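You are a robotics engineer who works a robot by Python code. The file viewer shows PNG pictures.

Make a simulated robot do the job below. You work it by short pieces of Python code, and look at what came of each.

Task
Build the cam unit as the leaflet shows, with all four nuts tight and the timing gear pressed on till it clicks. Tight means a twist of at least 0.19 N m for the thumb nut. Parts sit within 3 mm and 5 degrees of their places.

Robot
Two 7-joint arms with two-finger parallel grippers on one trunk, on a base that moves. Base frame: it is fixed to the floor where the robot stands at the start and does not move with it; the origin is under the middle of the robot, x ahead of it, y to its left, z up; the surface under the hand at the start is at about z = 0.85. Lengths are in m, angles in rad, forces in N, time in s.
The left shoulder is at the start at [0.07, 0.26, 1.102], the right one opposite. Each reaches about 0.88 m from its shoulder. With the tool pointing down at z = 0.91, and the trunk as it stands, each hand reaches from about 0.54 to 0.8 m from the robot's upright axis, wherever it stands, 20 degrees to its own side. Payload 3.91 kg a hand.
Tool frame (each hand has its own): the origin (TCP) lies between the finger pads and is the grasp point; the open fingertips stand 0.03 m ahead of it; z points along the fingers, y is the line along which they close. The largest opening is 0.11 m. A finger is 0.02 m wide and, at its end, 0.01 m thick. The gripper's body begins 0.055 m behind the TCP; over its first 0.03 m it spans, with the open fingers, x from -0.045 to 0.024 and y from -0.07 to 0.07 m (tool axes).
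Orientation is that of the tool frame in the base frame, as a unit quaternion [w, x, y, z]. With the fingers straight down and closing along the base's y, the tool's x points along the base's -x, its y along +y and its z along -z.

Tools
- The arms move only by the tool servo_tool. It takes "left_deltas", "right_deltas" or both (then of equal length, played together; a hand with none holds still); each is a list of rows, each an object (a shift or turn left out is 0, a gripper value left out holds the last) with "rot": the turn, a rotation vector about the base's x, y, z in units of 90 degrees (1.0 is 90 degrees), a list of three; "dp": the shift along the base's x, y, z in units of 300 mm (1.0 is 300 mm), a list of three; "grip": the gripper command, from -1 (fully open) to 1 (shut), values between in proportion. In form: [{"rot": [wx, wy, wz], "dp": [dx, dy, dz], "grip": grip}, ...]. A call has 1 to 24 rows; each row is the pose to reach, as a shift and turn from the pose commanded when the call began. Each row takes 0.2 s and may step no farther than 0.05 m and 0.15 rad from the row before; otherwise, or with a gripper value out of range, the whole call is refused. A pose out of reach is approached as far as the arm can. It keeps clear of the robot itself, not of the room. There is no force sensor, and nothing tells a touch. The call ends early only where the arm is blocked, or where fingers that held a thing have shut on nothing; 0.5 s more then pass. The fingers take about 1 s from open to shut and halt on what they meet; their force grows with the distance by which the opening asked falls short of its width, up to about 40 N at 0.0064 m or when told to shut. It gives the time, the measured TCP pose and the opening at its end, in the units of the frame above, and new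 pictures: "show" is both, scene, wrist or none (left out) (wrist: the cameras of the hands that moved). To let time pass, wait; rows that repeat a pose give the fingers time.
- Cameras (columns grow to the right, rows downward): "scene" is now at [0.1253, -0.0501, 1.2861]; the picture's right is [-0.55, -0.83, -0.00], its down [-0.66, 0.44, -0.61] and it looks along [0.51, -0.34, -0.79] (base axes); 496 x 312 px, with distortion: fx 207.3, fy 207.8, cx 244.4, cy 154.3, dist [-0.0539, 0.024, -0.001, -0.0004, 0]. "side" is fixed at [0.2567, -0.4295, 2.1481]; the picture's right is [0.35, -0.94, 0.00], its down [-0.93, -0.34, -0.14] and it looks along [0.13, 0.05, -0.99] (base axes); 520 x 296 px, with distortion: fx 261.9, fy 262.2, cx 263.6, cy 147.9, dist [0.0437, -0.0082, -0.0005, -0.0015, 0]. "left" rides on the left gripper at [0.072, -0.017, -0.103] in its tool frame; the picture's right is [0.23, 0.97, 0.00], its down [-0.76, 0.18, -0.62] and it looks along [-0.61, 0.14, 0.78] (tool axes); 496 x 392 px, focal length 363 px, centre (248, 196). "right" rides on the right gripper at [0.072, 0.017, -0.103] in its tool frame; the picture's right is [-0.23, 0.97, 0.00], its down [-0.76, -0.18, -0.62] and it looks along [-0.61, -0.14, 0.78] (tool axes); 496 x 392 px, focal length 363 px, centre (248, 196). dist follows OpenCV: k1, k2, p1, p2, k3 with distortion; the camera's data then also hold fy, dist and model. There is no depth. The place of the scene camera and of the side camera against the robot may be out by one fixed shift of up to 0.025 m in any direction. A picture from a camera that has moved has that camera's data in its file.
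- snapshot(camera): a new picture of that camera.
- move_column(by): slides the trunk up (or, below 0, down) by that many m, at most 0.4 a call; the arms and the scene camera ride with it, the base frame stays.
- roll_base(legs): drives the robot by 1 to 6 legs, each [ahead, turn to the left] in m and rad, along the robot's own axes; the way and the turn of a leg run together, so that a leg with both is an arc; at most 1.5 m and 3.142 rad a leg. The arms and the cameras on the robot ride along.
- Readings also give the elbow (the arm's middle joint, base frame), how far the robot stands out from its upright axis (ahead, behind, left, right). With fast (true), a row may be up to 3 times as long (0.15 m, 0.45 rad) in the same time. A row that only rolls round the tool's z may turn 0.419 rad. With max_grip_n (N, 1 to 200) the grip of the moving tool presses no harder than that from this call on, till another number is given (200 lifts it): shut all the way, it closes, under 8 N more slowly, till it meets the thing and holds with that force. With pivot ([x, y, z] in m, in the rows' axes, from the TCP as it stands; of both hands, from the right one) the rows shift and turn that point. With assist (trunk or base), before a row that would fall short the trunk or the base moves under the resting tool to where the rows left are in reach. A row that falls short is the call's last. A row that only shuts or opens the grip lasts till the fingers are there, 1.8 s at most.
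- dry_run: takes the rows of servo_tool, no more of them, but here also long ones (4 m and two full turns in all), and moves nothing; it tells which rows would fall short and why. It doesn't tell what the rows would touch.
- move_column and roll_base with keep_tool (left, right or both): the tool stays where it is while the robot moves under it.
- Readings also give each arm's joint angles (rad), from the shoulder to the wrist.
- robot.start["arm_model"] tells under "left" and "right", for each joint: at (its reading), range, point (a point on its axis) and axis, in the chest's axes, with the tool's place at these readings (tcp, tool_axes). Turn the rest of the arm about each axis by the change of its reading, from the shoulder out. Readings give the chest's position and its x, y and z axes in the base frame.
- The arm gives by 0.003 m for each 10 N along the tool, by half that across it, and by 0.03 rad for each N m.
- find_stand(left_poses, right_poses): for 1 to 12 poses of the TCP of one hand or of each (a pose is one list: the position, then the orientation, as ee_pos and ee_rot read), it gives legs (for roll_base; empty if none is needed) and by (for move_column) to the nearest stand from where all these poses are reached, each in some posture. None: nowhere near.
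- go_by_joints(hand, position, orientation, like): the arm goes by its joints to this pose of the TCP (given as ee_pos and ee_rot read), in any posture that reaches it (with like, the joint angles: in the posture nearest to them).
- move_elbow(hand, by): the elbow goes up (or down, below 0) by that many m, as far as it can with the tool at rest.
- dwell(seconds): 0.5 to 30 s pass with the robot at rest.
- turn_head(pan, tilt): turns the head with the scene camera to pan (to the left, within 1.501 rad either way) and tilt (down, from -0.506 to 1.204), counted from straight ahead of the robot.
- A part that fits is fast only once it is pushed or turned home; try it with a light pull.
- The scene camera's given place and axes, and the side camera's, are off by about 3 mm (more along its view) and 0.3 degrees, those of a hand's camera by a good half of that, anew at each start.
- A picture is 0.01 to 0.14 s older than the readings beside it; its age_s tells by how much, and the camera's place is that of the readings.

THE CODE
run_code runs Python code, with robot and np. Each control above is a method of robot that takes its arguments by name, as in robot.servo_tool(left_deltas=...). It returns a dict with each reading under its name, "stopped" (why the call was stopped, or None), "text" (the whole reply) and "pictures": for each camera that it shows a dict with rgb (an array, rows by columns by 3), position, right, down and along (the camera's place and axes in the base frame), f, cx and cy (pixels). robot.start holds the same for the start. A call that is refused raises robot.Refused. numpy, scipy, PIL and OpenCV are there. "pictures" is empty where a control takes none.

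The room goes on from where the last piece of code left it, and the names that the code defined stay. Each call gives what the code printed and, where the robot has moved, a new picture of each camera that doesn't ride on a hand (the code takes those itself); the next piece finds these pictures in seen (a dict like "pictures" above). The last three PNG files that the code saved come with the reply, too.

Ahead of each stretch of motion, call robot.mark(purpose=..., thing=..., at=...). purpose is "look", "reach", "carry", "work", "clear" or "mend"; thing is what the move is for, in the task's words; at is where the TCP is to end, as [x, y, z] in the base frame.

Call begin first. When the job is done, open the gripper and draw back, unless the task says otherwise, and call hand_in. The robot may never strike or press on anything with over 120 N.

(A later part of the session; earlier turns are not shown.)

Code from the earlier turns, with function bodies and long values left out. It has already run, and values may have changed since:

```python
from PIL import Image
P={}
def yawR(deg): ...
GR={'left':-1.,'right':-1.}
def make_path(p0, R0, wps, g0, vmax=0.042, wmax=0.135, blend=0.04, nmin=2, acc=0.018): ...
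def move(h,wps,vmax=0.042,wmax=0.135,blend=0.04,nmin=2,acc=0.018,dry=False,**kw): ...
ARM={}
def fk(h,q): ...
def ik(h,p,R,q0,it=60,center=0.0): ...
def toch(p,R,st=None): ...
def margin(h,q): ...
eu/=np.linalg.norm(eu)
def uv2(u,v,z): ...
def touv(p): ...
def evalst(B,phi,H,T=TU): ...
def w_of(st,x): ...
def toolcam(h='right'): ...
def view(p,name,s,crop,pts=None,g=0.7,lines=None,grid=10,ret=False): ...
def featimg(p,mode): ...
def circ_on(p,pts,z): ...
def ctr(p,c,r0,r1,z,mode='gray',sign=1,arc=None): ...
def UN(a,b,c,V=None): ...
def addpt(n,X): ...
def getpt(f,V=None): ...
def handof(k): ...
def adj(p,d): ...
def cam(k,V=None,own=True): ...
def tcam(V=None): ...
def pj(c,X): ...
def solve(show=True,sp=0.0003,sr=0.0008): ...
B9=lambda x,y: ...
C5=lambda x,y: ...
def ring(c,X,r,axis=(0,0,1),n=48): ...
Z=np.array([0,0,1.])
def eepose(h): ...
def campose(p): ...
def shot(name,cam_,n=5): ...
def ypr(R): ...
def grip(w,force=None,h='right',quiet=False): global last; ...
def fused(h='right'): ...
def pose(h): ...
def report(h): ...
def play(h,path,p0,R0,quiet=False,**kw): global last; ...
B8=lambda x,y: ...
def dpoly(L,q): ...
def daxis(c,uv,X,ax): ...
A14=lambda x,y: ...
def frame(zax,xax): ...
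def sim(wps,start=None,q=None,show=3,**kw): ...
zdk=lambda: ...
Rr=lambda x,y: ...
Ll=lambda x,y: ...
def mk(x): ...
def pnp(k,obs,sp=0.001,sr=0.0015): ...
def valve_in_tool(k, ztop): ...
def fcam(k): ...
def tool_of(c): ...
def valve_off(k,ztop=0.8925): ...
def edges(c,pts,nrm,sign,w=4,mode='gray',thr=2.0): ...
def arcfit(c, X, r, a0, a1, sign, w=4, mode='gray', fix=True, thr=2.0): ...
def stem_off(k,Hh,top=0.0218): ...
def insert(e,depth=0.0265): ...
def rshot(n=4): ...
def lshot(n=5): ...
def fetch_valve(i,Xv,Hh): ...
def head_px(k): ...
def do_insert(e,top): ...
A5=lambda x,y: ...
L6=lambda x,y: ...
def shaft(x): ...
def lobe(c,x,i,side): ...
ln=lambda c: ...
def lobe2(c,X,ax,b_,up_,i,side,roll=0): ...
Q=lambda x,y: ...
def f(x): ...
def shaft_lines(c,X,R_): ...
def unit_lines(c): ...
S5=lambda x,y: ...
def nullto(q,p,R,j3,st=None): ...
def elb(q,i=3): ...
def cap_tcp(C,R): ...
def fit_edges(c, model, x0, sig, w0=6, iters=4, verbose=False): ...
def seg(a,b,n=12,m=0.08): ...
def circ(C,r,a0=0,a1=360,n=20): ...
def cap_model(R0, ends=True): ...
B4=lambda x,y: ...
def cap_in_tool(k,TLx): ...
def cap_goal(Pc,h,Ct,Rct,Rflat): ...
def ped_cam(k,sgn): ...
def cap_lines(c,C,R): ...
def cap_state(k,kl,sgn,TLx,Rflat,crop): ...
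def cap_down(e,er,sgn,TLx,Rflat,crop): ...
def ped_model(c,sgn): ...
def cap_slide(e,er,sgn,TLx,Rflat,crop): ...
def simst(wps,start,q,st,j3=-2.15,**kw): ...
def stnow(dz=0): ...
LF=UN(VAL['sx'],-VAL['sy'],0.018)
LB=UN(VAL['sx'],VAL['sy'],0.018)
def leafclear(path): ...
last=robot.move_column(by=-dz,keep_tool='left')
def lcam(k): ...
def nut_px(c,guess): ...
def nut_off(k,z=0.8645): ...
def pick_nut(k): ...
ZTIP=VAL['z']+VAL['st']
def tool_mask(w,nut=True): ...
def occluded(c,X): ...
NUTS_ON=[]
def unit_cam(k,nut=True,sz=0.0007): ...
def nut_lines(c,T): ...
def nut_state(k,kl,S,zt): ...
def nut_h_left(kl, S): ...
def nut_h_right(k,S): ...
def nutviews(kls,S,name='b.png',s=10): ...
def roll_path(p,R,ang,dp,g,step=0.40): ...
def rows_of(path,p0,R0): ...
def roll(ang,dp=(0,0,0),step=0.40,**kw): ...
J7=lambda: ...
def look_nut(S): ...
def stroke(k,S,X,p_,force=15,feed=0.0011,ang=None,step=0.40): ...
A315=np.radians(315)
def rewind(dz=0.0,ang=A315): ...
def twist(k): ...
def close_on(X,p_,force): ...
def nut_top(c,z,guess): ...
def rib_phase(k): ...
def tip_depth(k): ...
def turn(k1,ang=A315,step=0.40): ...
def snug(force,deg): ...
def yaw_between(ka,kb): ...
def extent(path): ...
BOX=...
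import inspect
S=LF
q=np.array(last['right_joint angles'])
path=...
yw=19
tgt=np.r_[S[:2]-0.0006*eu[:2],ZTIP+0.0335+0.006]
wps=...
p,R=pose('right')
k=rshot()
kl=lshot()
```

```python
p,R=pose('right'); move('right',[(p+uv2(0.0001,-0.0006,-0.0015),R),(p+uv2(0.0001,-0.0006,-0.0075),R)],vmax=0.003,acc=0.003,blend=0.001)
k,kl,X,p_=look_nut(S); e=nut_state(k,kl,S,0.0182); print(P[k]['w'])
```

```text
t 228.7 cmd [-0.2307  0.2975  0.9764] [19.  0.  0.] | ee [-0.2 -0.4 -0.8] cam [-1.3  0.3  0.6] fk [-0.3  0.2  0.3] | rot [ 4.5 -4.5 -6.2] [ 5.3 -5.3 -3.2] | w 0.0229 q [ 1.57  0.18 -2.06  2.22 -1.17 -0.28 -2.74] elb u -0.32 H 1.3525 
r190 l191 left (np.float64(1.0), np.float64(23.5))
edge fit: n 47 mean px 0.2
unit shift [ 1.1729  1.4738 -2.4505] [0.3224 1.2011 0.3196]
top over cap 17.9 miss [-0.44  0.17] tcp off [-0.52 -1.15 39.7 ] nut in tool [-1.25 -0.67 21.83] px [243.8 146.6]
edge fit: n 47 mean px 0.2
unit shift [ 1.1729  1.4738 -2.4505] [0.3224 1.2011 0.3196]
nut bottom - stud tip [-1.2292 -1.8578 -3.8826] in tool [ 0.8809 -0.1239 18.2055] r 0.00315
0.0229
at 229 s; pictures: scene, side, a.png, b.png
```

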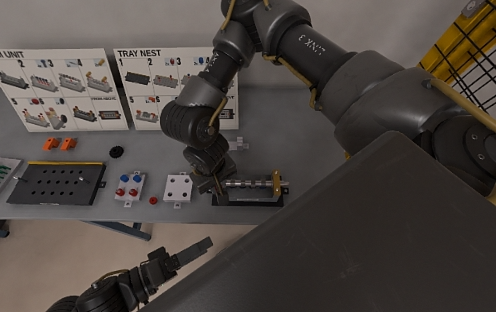

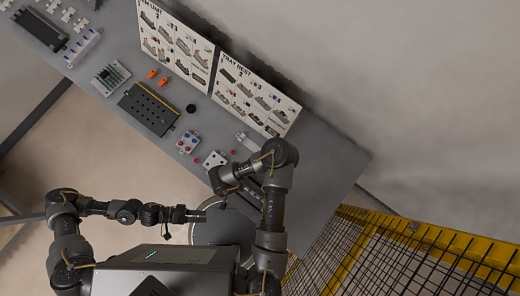

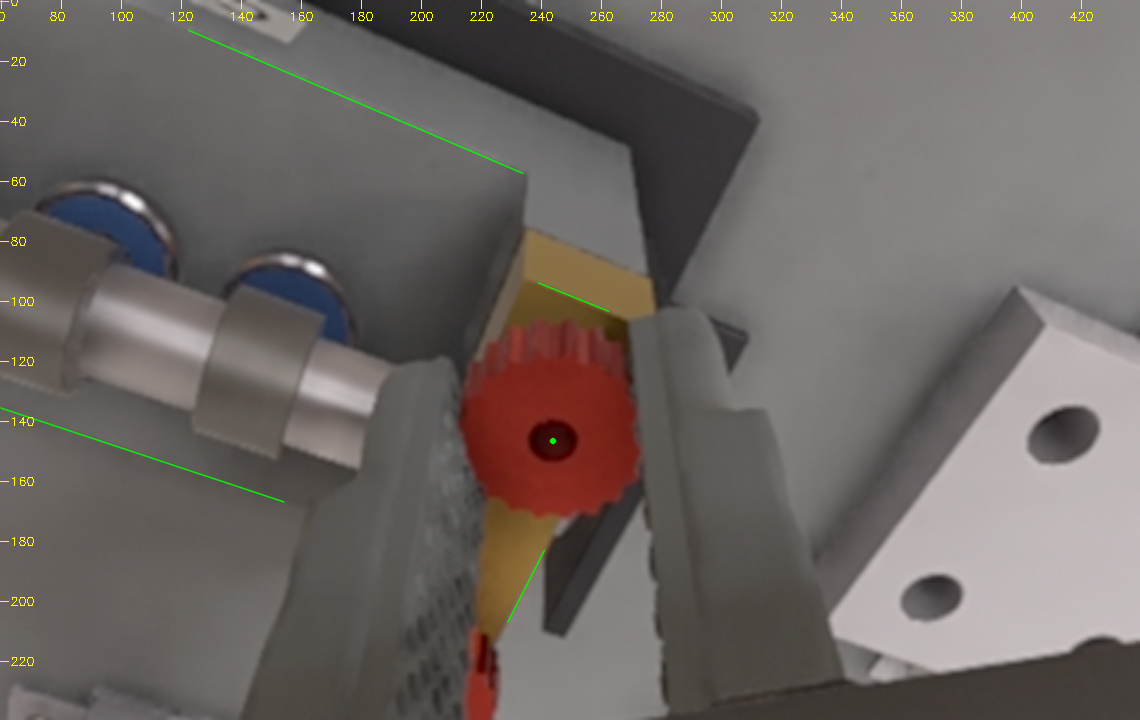

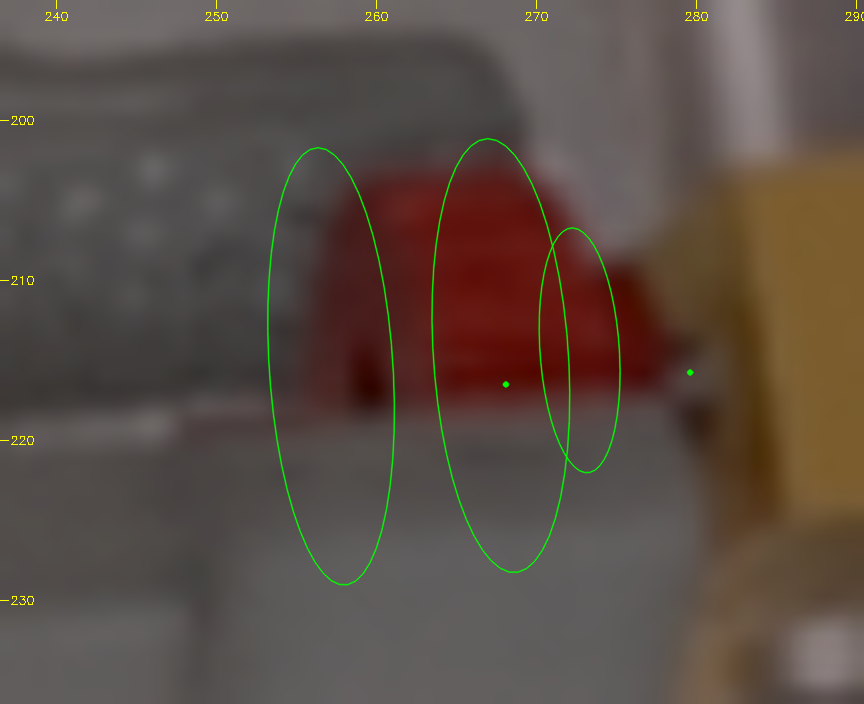

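```python
robot.mark(purpose='work',thing='thumb nut 2',at=np.r_[S[:2],0.972].tolist())
k1=k
roll(A315,uv2(0,0,-0.002))
k2=rshot(); kl2=lshot(); print('ribs',rib_phase(k1),rib_phase(k2),'w',P[k2]['w'],'lag',twist(k2),'depth',tip_depth(k1),tip_depth(k2)); print(nut_h_left(kl2,S)); nut_h_right(k2,S)
nutviews([kl,kl2],S); Image.fromarray(np.hstack([view(P[k_],'',6,(190,80,300,200),[pj(tcam(),[0,0,0.0185])],ret=True) for k_ in(k1,k2)])).save('a.png')
```

```text
t 232.5 cmd [-0.2307  0.2975  0.9744] [64.  0.  0.] | ee [-1.  -0.9  1.2] cam [-1.4  0.1  1.5] fk [-1.  -1.4  2.4] | rot [ 1.3 -1.5 -4.3] [ 0.1 -0.2 -5.3] | w 0.0227 q [ 1.53  0.2  -2.    2.22 -1.24 -0.3   2.76] elb u -0.33 H 1.3512 
ribs 4.95 4.36 w 0.0227 lag [-4.3, -5.3] depth 7.87 7.92
None
edge fit: n 32 mean px 0.25
unit shift [ 1.1436  0.9396 -1.6031] [-0.0258  0.4897 -0.4765]
top over cap 16.8 miss [ 0.08 -0.19] tcp off [-0.93 -0.95 38.3 ] nut in tool [-1.13 -0.59 21.48] px [243.9 146.7]
at 233 s; pictures: scene, side, b.png, a.png
```

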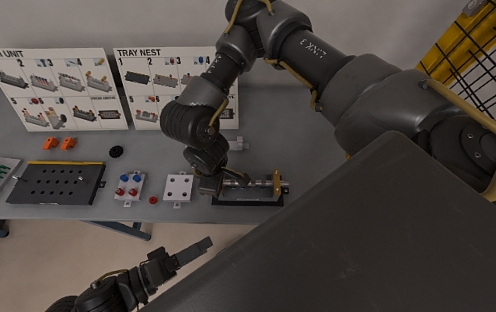

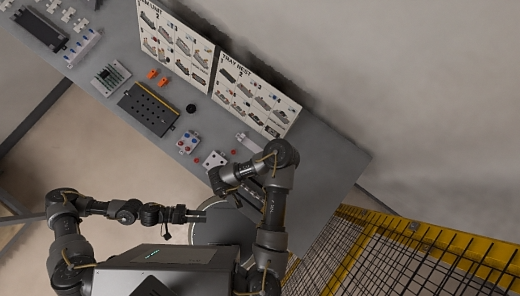

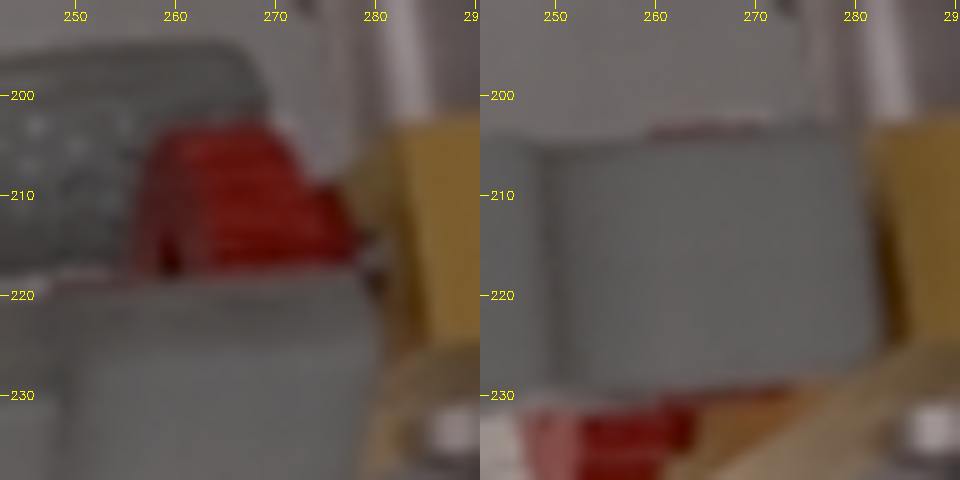

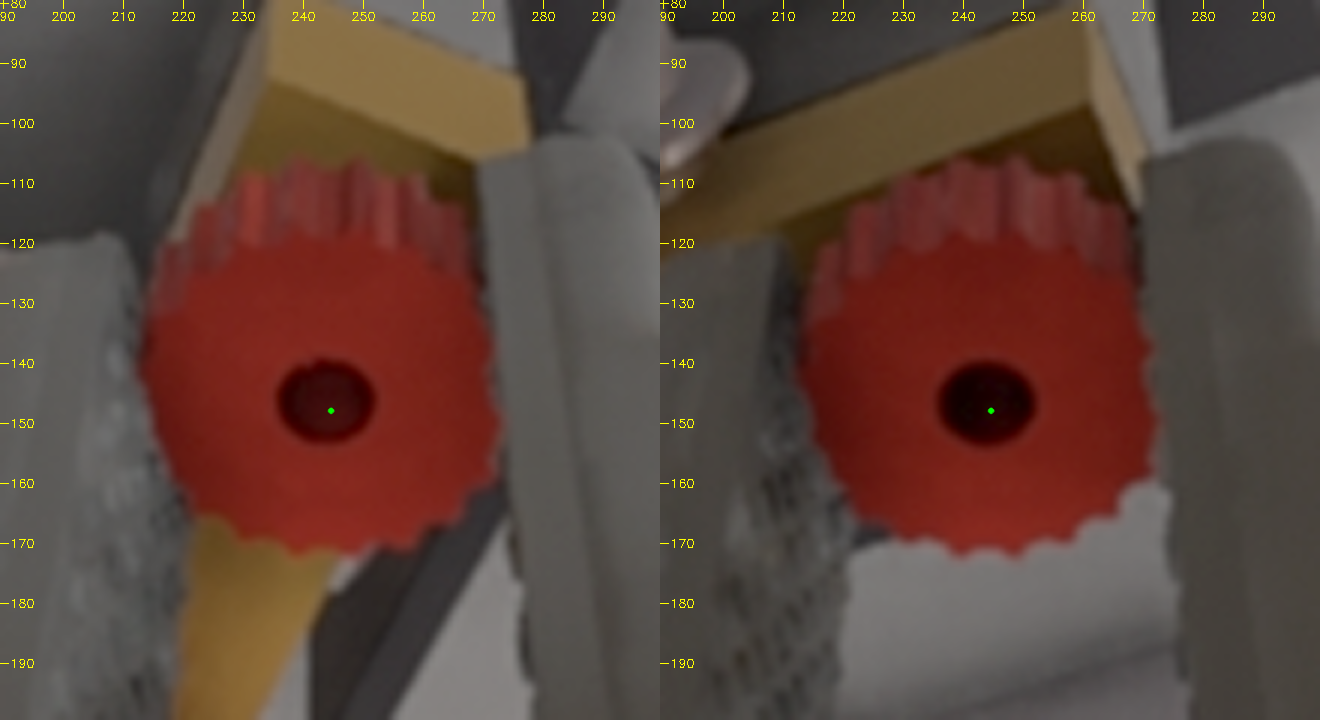

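```python
rewind(dz=0.0007)
k,kl3,X,p_=look_nut(S); print(rib_phase(k),tip_depth(k))
c_=tcam()|{'rgb':P[k]['rgb']}; print(nut_top(c_,0.0185,np.zeros(3)))
nutviews([kl,kl3],S); Image.fromarray(np.hstack([view(P[k_],'',6,(190,80,300,200),[pj(tcam(),[0,0,0.0185])],ret=True) for k_ in(k2,k)])).save('a.png')
```

```text
r194 l195 left (np.float64(-0.6), np.float64(27.9))
edge fit: n 49 mean px 0.19
unit shift [ 0.0188  1.7892 -1.9228] [ 0.3776  1.0685 -0.5271]
top over cap 16.9 miss [-0.43  0.17] tcp off [ 0.2  -1.48 37.3 ] nut in tool [-0.87 -1.42 20.4 ] px [241.7 148. ]
-4.64 8.75
(array([ 0.0003, -0.0011,  0.0185]), 0.00315, np.float64(0.011823496644850265))
at 237 s; pictures: scene, side, b.png, a.png
```

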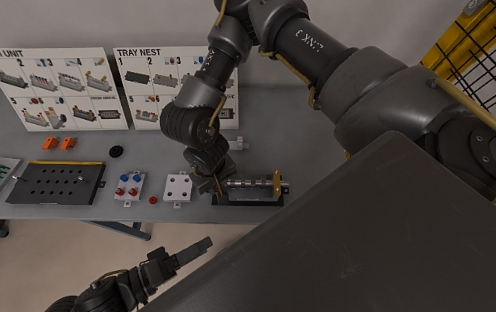

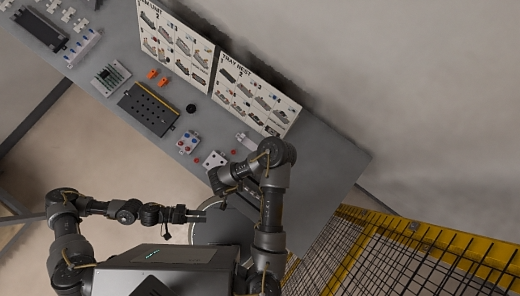

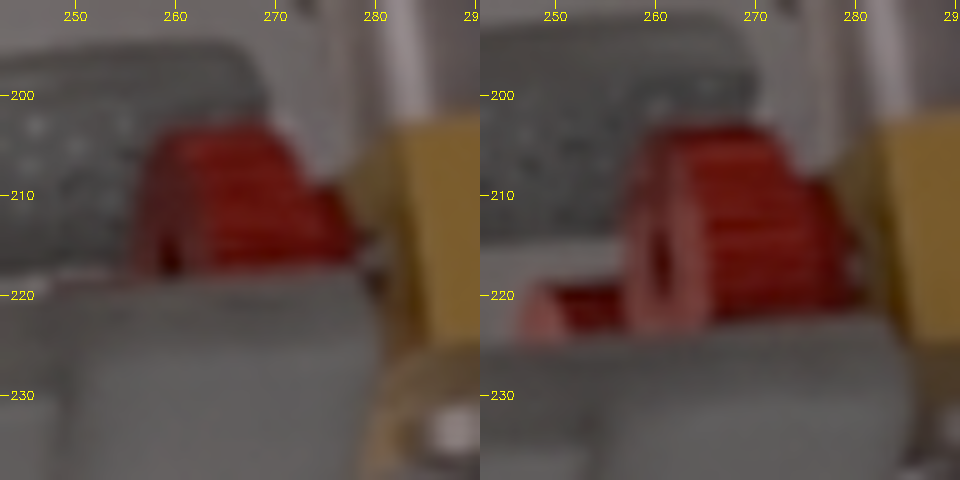

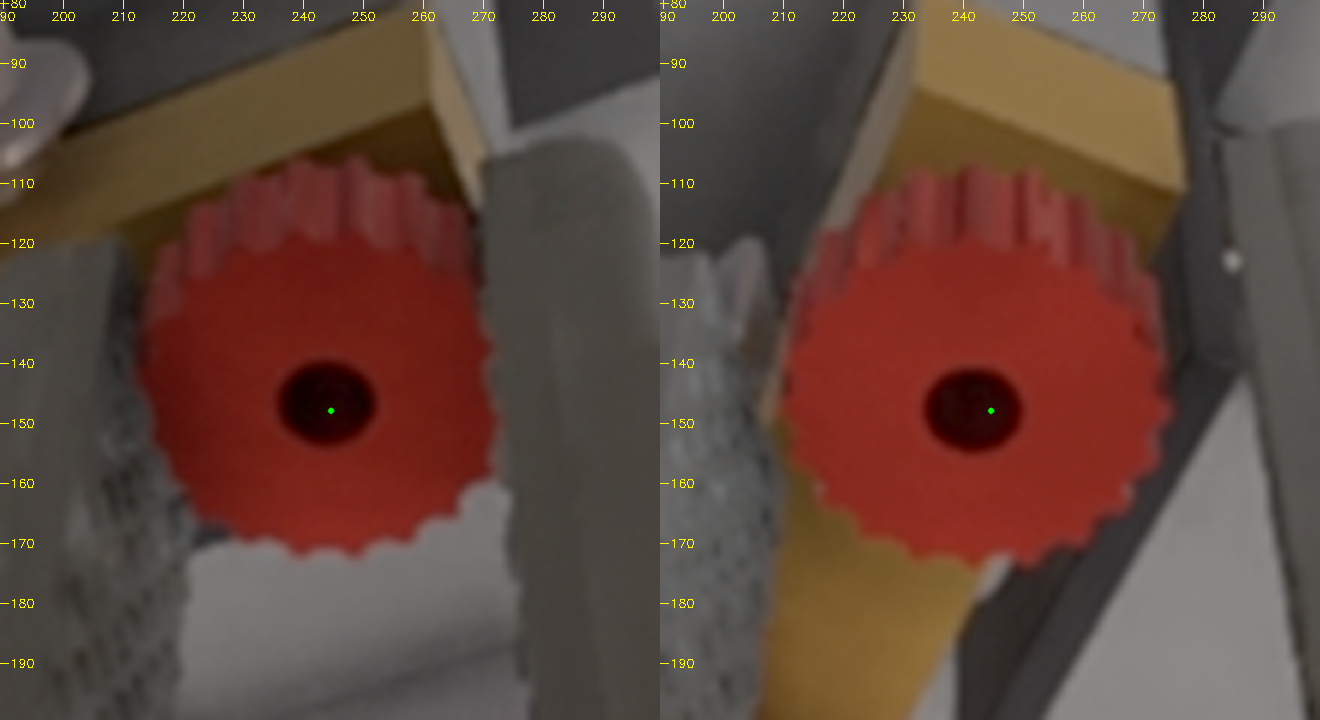

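```python
def in_tool(k,zt=0.0184):
    return nut_top(tcam()|{'rgb':P[k]['rgb']},zt,np.zeros(3))[0]
def close2(k,force,zt=0.0184):
    p,R=pose('right'); T=in_tool(k,zt); d=R.apply([0.5*(T[0]-0.0003),0.8*(T[1]+0.0002),0]); d=np.clip(d,-0.0015,0.0015)
    pre=[(p+d,R,GR['right'])] if np.linalg.norm(d)>0.0005 else []
    if not pre: d=d*0
    play('right',pre+[(p+d,R,1.0)],p,R,quiet=True,max_grip_n=force); k1=rshot(); print('in tool',(T*1e3).round(1),'shut: ribs',rib_phase(k1),'w',P[k1]['w'],'lag',twist(k1)); return k1
kls=[kl3]
for i in range(3):
    k1=close2(k,15); sl,k2=turn(k1)
    if abs(sl)>2.5 or P[k2]['w']>0.0234 or np.mean(twist(k2))>5: print('seated?'); break
    rewind(); k,kl,X,p_=look_nut(S); kls.append(kl)
nutviews(kls,S,s=7); Image.fromarray(np.hstack([view(P[k_],'',6,(190,80,300,200),[pj(tcam(),[0,0,0.0185])],ret=True) for k_ in(k2,k)])).save('a.png'); report('right')
```

```text
in tool [ 0.3 -1.1 18.4] shut: ribs -4.6 w 0.0227 lag [-2.0, 1.2]
turned 315 rib shift -0.4 w 0.0227 lag mrad [-4.3, -1.8] depth 6.38 J7 2.756 r197
r198 l199 left (np.float64(-1.1), np.float64(28.2))
edge fit: n 46 mean px 0.22
unit shift [ 0.6046  1.3932 -1.262 ] [0.2275 1.1837 0.3226]
top over cap 15.9 miss [-0.4   0.16] tcp off [-1.06 -0.57 36.78] nut in tool [-0.92  0.18 20.86] px [245.7 146.7]
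in tool [ 0.5  0.5 18.4] shut: ribs 4.21 w 0.0227 lag [-2.0, 1.1]
turned 315 rib shift -0.1 w 0.0227 lag mrad [-2.6, 1.3] depth 5.92 J7 2.747 r201
r202 l203 left (np.float64(-2.1), np.float64(28.3))
edge fit: n 48 mean px 0.25
unit shift [ 1.1885  1.0255 -1.7577] [0.3312 2.0085 0.4094]
top over cap 15.2 miss [-0.53  0.21] tcp off [ 0.17 -1.23 36.74] nut in tool [-0.69 -1.39 21.55] px [241.7 146.1]
in tool [ 1.1 -0.9 18.4] shut: ribs -4.79 w 0.0226 lag [3.9, 5.8]
turned 315 rib shift -0.2 w 0.0226 lag mrad [-2.6, -1.5] depth 5.08 J7 2.751 r205
r206 l207 left (np.float64(-3.8), np.float64(19.6))
edge fit: n 46 mean px 0.28
unit shift [ 1.2481  0.8012 -0.9632] [0.2288 0.8632 0.8511]
top over cap 14.2 miss [-0.52  0.21] tcp off [-0.61 -1.07 34.98] nut in tool [-0.99 -0.69 20.79] px [243.6 147.4]
t 266.7 cmd [-0.2316  0.2974  0.9725] [19.  0.  0.] | ee [ 0.8 -0.7  0.6] cam [-0.5 -0.5  0.5] fk [ 1.1 -0.  -0.1] | rot [-2.7  3.6  2. ] [-2.3  2.5  4.7] | w 0.0337 q [ 1.61  0.15 -2.13  2.22 -1.09 -0.3  -2.74] elb u -0.32 H 1.3498
at 267 s; pictures: scene, side, b.png, a.png
```

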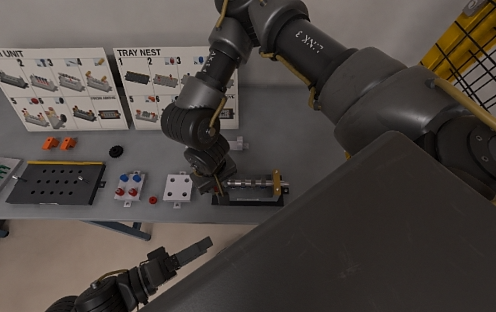

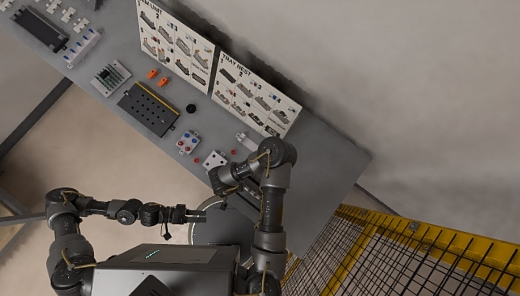

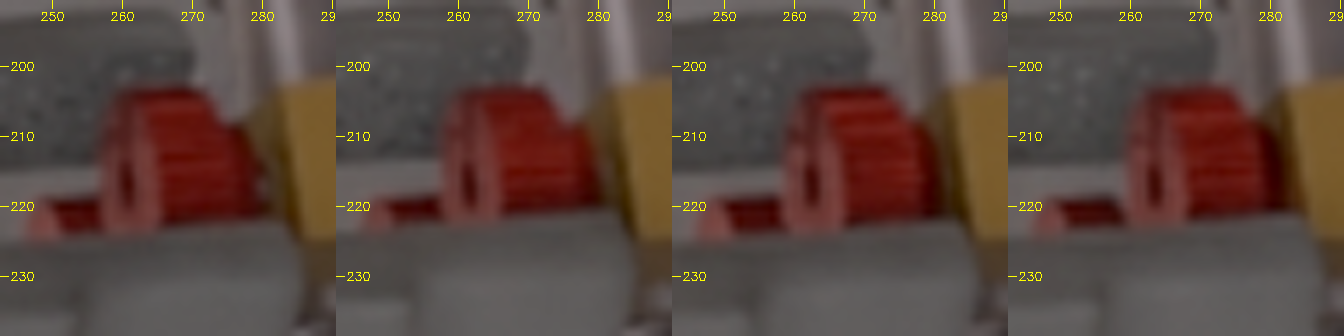

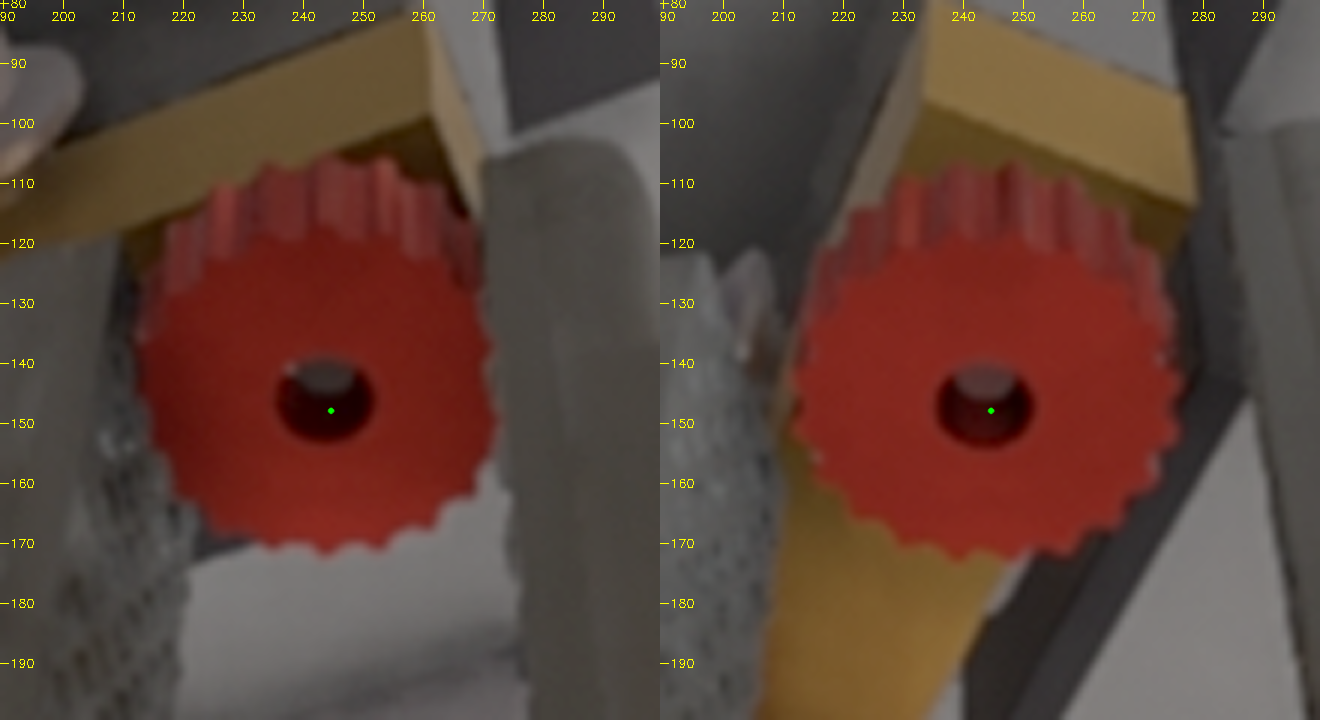

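```python
print(tip_depth(k))
k1=close2(k,15); sl,k2=turn(k1,np.radians(180)); tot=180
def seated(sl,k2): return abs(sl)>2.5 or P[k2]['w']>0.0233 or np.mean(twist(k2))>4.5
while not seated(sl,k2) and tot<315:
    sl,k2=turn(k1,np.radians(45)); tot+=45
print(tot)
kl=lshot(); nutviews([kls[-1],kl],S); Image.fromarray(np.hstack([view(P[k_],'',6,(190,80,300,200),[pj(tcam(),[0,0,0.0185])],ret=True) for k_ in(k1,k2)])).save('a.png')
```

```text
5.05
in tool [ 0.4 -0.3 18.4] shut: ribs 4.78 w 0.0225 lag [2.0, 4.7]
turned 180 rib shift -0.8 w 0.0225 lag mrad [-2.0, -1.3] depth 4.75 J7 0.384 r209
turned 45 rib shift 7.9 w 0.0241 lag mrad [-2.2, -0.3] depth 3.85 J7 1.176 r210
225
at 272 s; pictures: scene, side, b.png, a.png
```

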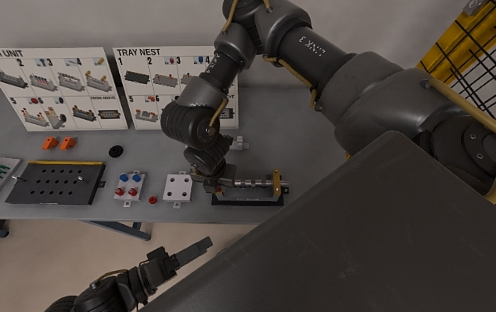

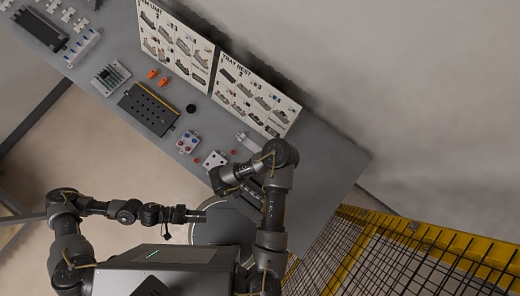

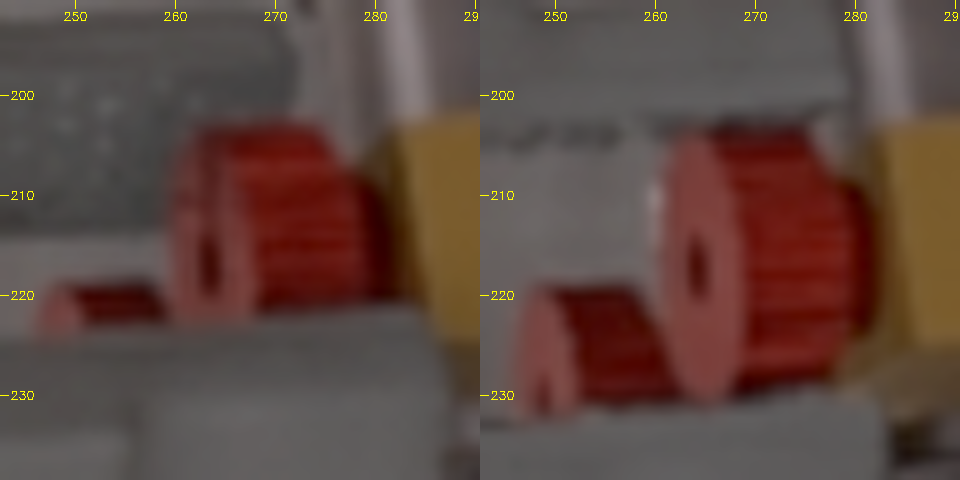

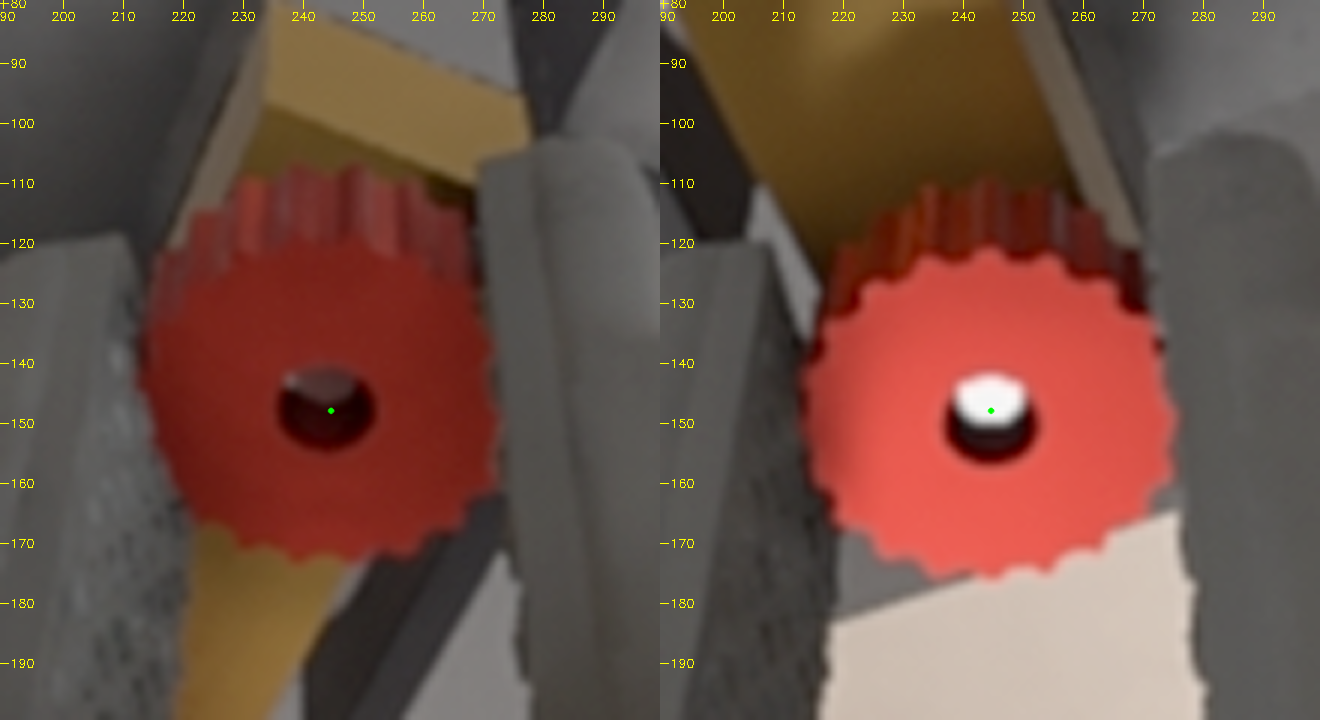

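```python
ka=snug(30,24)
```

```text
snug 30 24 ribs -5.32 -5.51 w 0.0225 lag mrad [9.8, 10.5] depth 3.8 r213
at 274 s; pictures: scene, side
```

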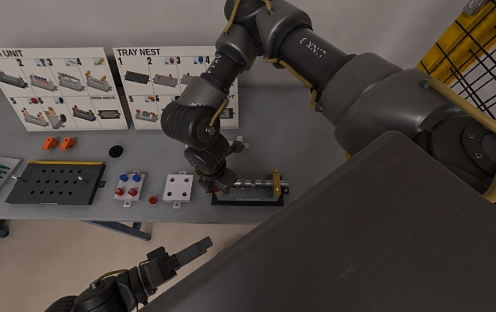

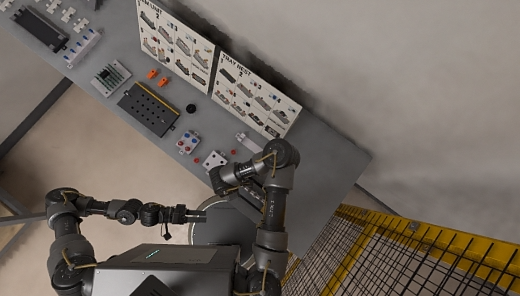

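```python
robot.mark(purpose='clear',thing='thumb nut 2',at=pose('right')[0].tolist())
grip(0.036); kb=rshot(); print(yaw_between(ka,kb), rib_phase(ka), rib_phase(kb), tip_depth(kb))
kl=lshot(); nutviews([kl],S)
```

```text
t 274.5 cmd [-0.2316  0.2974  0.9719] [130.   0.   0.] | ee [ 0.3  0.4 -0.2] cam [-1.1 -0.  -0.1] fk [-0.2 -0.1 -0.1] | rot [ 2.3 -1.7  0.9] [ 2.4 -1.3  2.5] | w 0.0364 q [ 1.54  0.19 -2.03  2.22 -1.21 -0.3   1.59] elb u -0.33 H 1.3489 
[8.9, 8.1] -5.51 -5.96 3.92
at 275 s; pictures: scene, side, b.png
```

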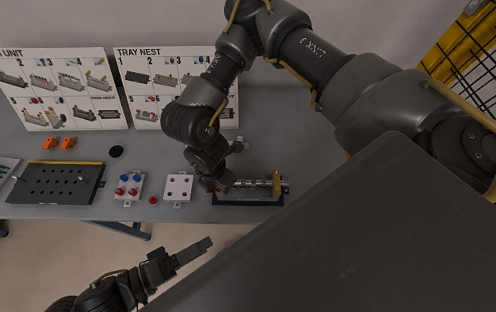

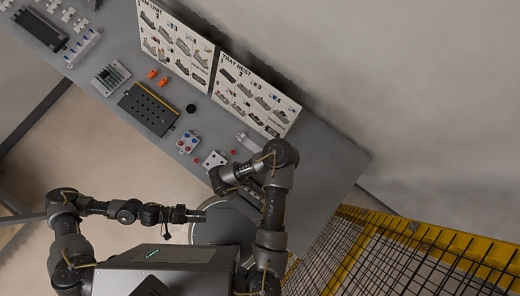

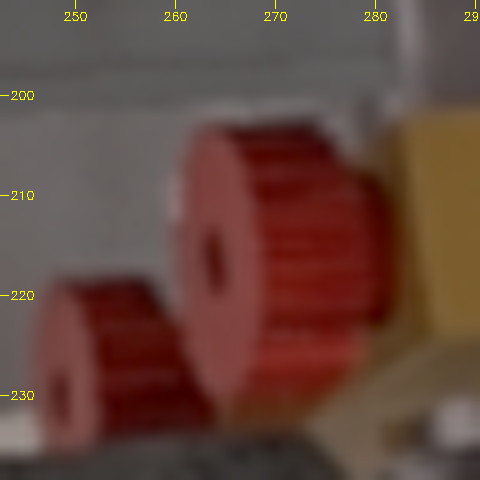

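```python
robot.mark(purpose='work',thing='thumb nut 2',at=pose('right')[0].tolist())
ka=snug(30,6)
```

```text
snug 30 6 ribs -5.93 -6.2 w 0.0221 lag mrad [14.3, 15.3] depth 3.82 r217
at 276 s; pictures: scene, side
```

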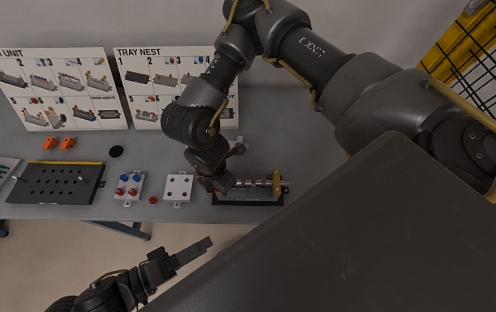

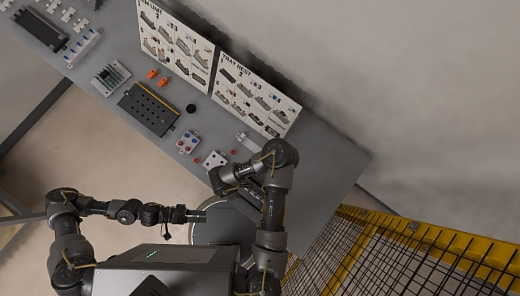

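```python
robot.mark(purpose='clear',thing='thumb nut 2',at=pose('right')[0].tolist())
grip(0.040); kb=rshot(); print(yaw_between(ka,kb), rib_phase(ka), rib_phase(kb), tip_depth(kb))
NUTS_ON.append((1,-1))
st=stnow(); print(st, touv(np.r_[st[0],st[1],0]))
for h in('right','left'):
    F=fk(h,np.array(last[h+'_joint angles'])); print(h,[touv(w_of(st,x)).round(3) for x in F[2]], touv(w_of(st,F[0])))
    print(ARM[h]['lo'],ARM[h]['hi'])
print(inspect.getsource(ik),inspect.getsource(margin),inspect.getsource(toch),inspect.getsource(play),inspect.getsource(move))
print(BOX)
```

```text
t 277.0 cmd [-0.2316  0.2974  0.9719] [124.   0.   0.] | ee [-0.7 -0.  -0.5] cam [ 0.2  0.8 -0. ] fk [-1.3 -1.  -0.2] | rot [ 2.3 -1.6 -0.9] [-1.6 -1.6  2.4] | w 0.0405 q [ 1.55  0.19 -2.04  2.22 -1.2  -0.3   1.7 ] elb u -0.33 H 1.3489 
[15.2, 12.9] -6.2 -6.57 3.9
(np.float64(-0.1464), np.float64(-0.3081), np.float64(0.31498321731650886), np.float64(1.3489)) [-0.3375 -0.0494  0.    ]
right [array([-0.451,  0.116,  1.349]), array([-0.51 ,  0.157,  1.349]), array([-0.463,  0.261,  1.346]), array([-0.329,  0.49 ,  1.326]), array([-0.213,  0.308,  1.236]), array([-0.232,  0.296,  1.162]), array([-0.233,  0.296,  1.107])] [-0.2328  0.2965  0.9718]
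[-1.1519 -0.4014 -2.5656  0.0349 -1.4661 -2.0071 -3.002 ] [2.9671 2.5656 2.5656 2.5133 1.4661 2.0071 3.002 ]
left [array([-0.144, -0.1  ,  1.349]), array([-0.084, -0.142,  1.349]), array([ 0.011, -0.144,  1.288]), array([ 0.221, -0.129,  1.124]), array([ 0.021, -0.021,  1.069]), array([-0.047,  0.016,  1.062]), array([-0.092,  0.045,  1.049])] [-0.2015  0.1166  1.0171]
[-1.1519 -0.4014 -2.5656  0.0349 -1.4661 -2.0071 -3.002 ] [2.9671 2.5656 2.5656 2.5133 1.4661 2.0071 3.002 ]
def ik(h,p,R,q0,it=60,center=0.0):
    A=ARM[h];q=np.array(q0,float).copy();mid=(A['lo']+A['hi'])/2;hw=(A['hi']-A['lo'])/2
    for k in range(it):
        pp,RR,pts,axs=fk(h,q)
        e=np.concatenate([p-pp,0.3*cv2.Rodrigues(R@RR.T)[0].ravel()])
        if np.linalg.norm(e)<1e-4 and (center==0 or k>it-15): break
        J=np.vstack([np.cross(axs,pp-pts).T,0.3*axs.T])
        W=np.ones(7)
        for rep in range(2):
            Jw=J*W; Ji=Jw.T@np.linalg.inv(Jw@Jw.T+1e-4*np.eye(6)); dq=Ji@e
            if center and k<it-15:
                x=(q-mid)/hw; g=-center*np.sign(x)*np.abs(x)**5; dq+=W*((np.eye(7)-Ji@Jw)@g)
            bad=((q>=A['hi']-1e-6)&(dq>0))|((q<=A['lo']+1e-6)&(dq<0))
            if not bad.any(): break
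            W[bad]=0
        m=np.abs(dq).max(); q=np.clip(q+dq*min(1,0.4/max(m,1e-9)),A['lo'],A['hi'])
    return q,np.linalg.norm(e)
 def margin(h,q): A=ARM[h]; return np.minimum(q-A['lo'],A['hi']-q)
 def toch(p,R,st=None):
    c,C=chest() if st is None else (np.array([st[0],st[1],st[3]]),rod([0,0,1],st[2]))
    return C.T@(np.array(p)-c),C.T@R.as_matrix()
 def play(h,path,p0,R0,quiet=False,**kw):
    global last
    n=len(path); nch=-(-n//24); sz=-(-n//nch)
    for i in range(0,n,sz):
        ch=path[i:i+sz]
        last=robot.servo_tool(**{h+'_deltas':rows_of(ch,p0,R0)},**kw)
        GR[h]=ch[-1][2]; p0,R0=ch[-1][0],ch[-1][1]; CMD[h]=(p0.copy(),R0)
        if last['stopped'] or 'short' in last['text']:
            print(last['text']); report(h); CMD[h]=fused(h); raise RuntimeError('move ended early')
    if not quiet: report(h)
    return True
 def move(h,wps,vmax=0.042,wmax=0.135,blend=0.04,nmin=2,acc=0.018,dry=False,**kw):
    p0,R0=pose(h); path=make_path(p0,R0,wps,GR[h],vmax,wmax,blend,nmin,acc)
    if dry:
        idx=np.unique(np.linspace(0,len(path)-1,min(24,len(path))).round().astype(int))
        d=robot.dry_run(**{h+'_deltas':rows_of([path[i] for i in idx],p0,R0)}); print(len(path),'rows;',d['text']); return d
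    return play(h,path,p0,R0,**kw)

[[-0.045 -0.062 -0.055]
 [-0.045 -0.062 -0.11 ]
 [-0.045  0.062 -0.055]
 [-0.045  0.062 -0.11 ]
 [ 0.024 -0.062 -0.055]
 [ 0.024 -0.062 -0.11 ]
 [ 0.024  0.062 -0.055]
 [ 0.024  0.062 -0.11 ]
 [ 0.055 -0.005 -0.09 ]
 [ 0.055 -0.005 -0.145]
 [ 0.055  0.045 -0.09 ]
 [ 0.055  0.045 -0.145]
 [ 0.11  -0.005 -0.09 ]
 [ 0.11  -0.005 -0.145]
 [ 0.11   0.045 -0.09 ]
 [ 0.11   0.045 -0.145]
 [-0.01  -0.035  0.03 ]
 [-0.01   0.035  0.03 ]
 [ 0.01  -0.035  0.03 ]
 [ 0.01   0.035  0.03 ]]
at 277 s; pictures: scene, side
```

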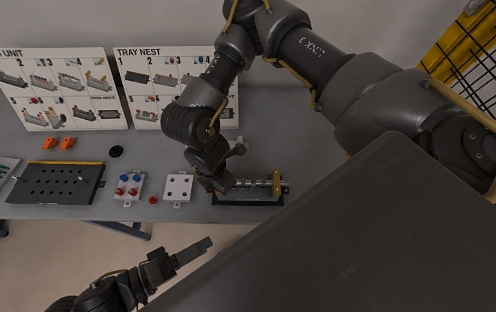

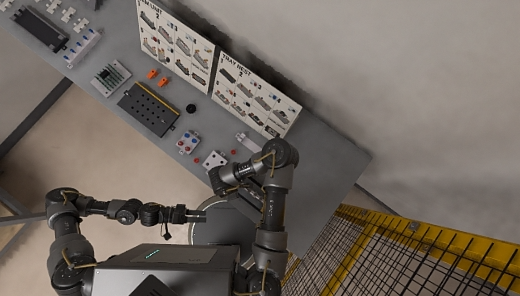

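```python
import time
T2={'C':(-0.1226,0.4233,0.885),'D':(-0.004,0.278,0.885),'Dhi':(-0.004,0.278,0.96),'RB':(-0.408,0.353,0.975),'RF':(-0.408,0.297,0.975),'RFhi':(-0.408,0.297,1.02)}
res=[]
t0=time.time()
for H in (1.35,1.42):
  for bu in np.arange(-0.40,0.11,0.05):
    for bv in (-0.20,-0.15,-0.10,-0.05):
      for phi in range(-10,61,10):
        o=evalst((bu,bv),phi,H,T2); m=min(o.values())
        a=np.radians(phi-75); sh=np.array([bu+0.269*np.sin(a),bv+0.269*np.cos(a)]); rg=np.linalg.norm(sh-[0.188,0.468])
        if m>0.15: res.append((round(m,2),H,round(bu,2),bv,phi,round(rg,2),sh.round(2).tolist()))
print(time.time()-t0,len(res))
for r in sorted(res,key=lambda r:(r[1],r[2],r[3],r[4])):
    if r[5]<0.72 and r[0]>0.25 and r[1]==1.35: print(r)
print('near')
for r in res:
    if abs(r[2]+0.35)<0.01 and r[3]>-0.11: print(r)
```

```text
0.1765742301940918 265
(0.28, 1.35, np.float64(-0.15), -0.2, 30, np.float64(0.71), [-0.34, -0.01])
(0.33, 1.35, np.float64(-0.1), -0.2, 30, np.float64(0.68), [-0.29, -0.01])
(0.28, 1.35, np.float64(-0.1), -0.2, 40, np.float64(0.63), [-0.25, 0.02])
(0.29, 1.35, np.float64(-0.1), -0.2, 50, np.float64(0.58), [-0.21, 0.04])
(0.26, 1.35, np.float64(-0.1), -0.2, 60, np.float64(0.54), [-0.17, 0.06])
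(0.42, 1.35, np.float64(-0.05), -0.2, 20, np.float64(0.69), [-0.27, -0.05])
(0.4, 1.35, np.float64(-0.05), -0.2, 30, np.float64(0.64), [-0.24, -0.01])
(0.38, 1.35, np.float64(-0.05), -0.2, 40, np.float64(0.6), [-0.2, 0.02])
(0.29, 1.35, np.float64(-0.05), -0.2, 50, np.float64(0.55), [-0.16, 0.04])
(0.29, 1.35, np.float64(-0.05), -0.15, 10, np.float64(0.7), [-0.29, -0.04])
(0.31, 1.35, np.float64(-0.05), -0.15, 20, np.float64(0.65), [-0.27, 0.0])
(0.32, 1.35, np.float64(-0.0), -0.2, 10, np.float64(0.7), [-0.24, -0.09])
(0.3, 1.35, np.float64(-0.0), -0.2, 20, np.float64(0.66), [-0.22, -0.05])
(0.36, 1.35, np.float64(-0.0), -0.2, 30, np.float64(0.61), [-0.19, -0.01])
(0.27, 1.35, np.float64(-0.0), -0.2, 40, np.float64(0.56), [-0.15, 0.02])
(0.35, 1.35, np.float64(-0.0), -0.15, 0, np.float64(0.71), [-0.26, -0.08])
(0.42, 1.35, np.float64(-0.0), -0.15, 10, np.float64(0.66), [-0.24, -0.04])
(0.37, 1.35, np.float64(-0.0), -0.15, 20, np.float64(0.62), [-0.22, 0.0])
(0.29, 1.35, np.float64(-0.0), -0.15, 30, np.float64(0.57), [-0.19, 0.04])
(0.34, 1.35, np.float64(-0.0), -0.1, 0, np.float64(0.67), [-0.26, -0.03])
(0.3, 1.35, np.float64(-0.0), -0.1, 10, np.float64(0.63), [-0.24, 0.01])
(0.26, 1.35, np.float64(-0.0), -0.1, 20, np.float64(0.58), [-0.22, 0.05])
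(0.38, 1.35, np.float64(0.05), -0.2, 10, np.float64(0.67), [-0.19, -0.09])
(0.37, 1.35, np.float64(0.05), -0.2, 20, np.float64(0.63), [-0.17, -0.05])
(0.37, 1.35, np.float64(0.05), -0.2, 30, np.float64(0.58), [-0.14, -0.01])
(0.37, 1.35, np.float64(0.05), -0.15, 0, np.float64(0.68), [-0.21, -0.08])
(0.42, 1.35, np.float64(0.05), -0.15, 10, np.float64(0.63), [-0.19, -0.04])
(0.36, 1.35, np.float64(0.05), -0.15, 20, np.float64(0.59), [-0.17, 0.0])
(0.3, 1.35, np.float64(0.05), -0.1, -10, np.float64(0.68), [-0.22, -0.08])
(0.35, 1.35, np.float64(0.05), -0.1, 0, np.float64(0.64), [-0.21, -0.03])
(0.33, 1.35, np.float64(0.05), -0.1, 10, np.float64(0.59), [-0.19, 0.01])
(0.3, 1.35, np.float64(0.05), -0.05, -10, np.float64(0.64), [-0.22, -0.03])
(0.32, 1.35, np.float64(0.05), -0.05, 0, np.float64(0.6), [-0.21, 0.02])
(0.28, 1.35, np.float64(0.05), -0.05, 10, np.float64(0.56), [-0.19, 0.06])
(0.39, 1.35, np.float64(0.1), -0.2, 0, np.float64(0.69), [-0.16, -0.13])
(0.3, 1.35, np.float64(0.1), -0.2, 10, np.float64(0.65), [-0.14, -0.09])
(0.39, 1.35, np.float64(0.1), -0.2, 20, np.float64(0.6), [-0.12, -0.05])
(0.3, 1.35, np.float64(0.1), -0.2, 30, np.float64(0.55), [-0.09, -0.01])
(0.35, 1.35, np.float64(0.1), -0.15, -10, np.float64(0.69), [-0.17, -0.13])
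(0.38, 1.35, np.float64(0.1), -0.15, 0, np.float64(0.65), [-0.16, -0.08])
(0.3, 1.35, np.float64(0.1), -0.15, 10, np.float64(0.6), [-0.14, -0.04])
(0.3, 1.35, np.float64(0.1), -0.15, 20, np.float64(0.56), [-0.12, 0.0])
(0.36, 1.35, np.float64(0.1), -0.1, -10, np.float64(0.65), [-0.17, -0.08])
(0.4, 1.35, np.float64(0.1), -0.1, 0, np.float64(0.61), [-0.16, -0.03])
(0.32, 1.35, np.float64(0.1), -0.1, 10, np.float64(0.56), [-0.14, 0.01])
(0.32, 1.35, np.float64(0.1), -0.05, -10, np.float64(0.61), [-0.17, -0.03])
(0.34, 1.35, np.float64(0.1), -0.05, 0, np.float64(0.57), [-0.16, 0.02])
near
at 277 s; pictures: none, as the robot has not moved
```

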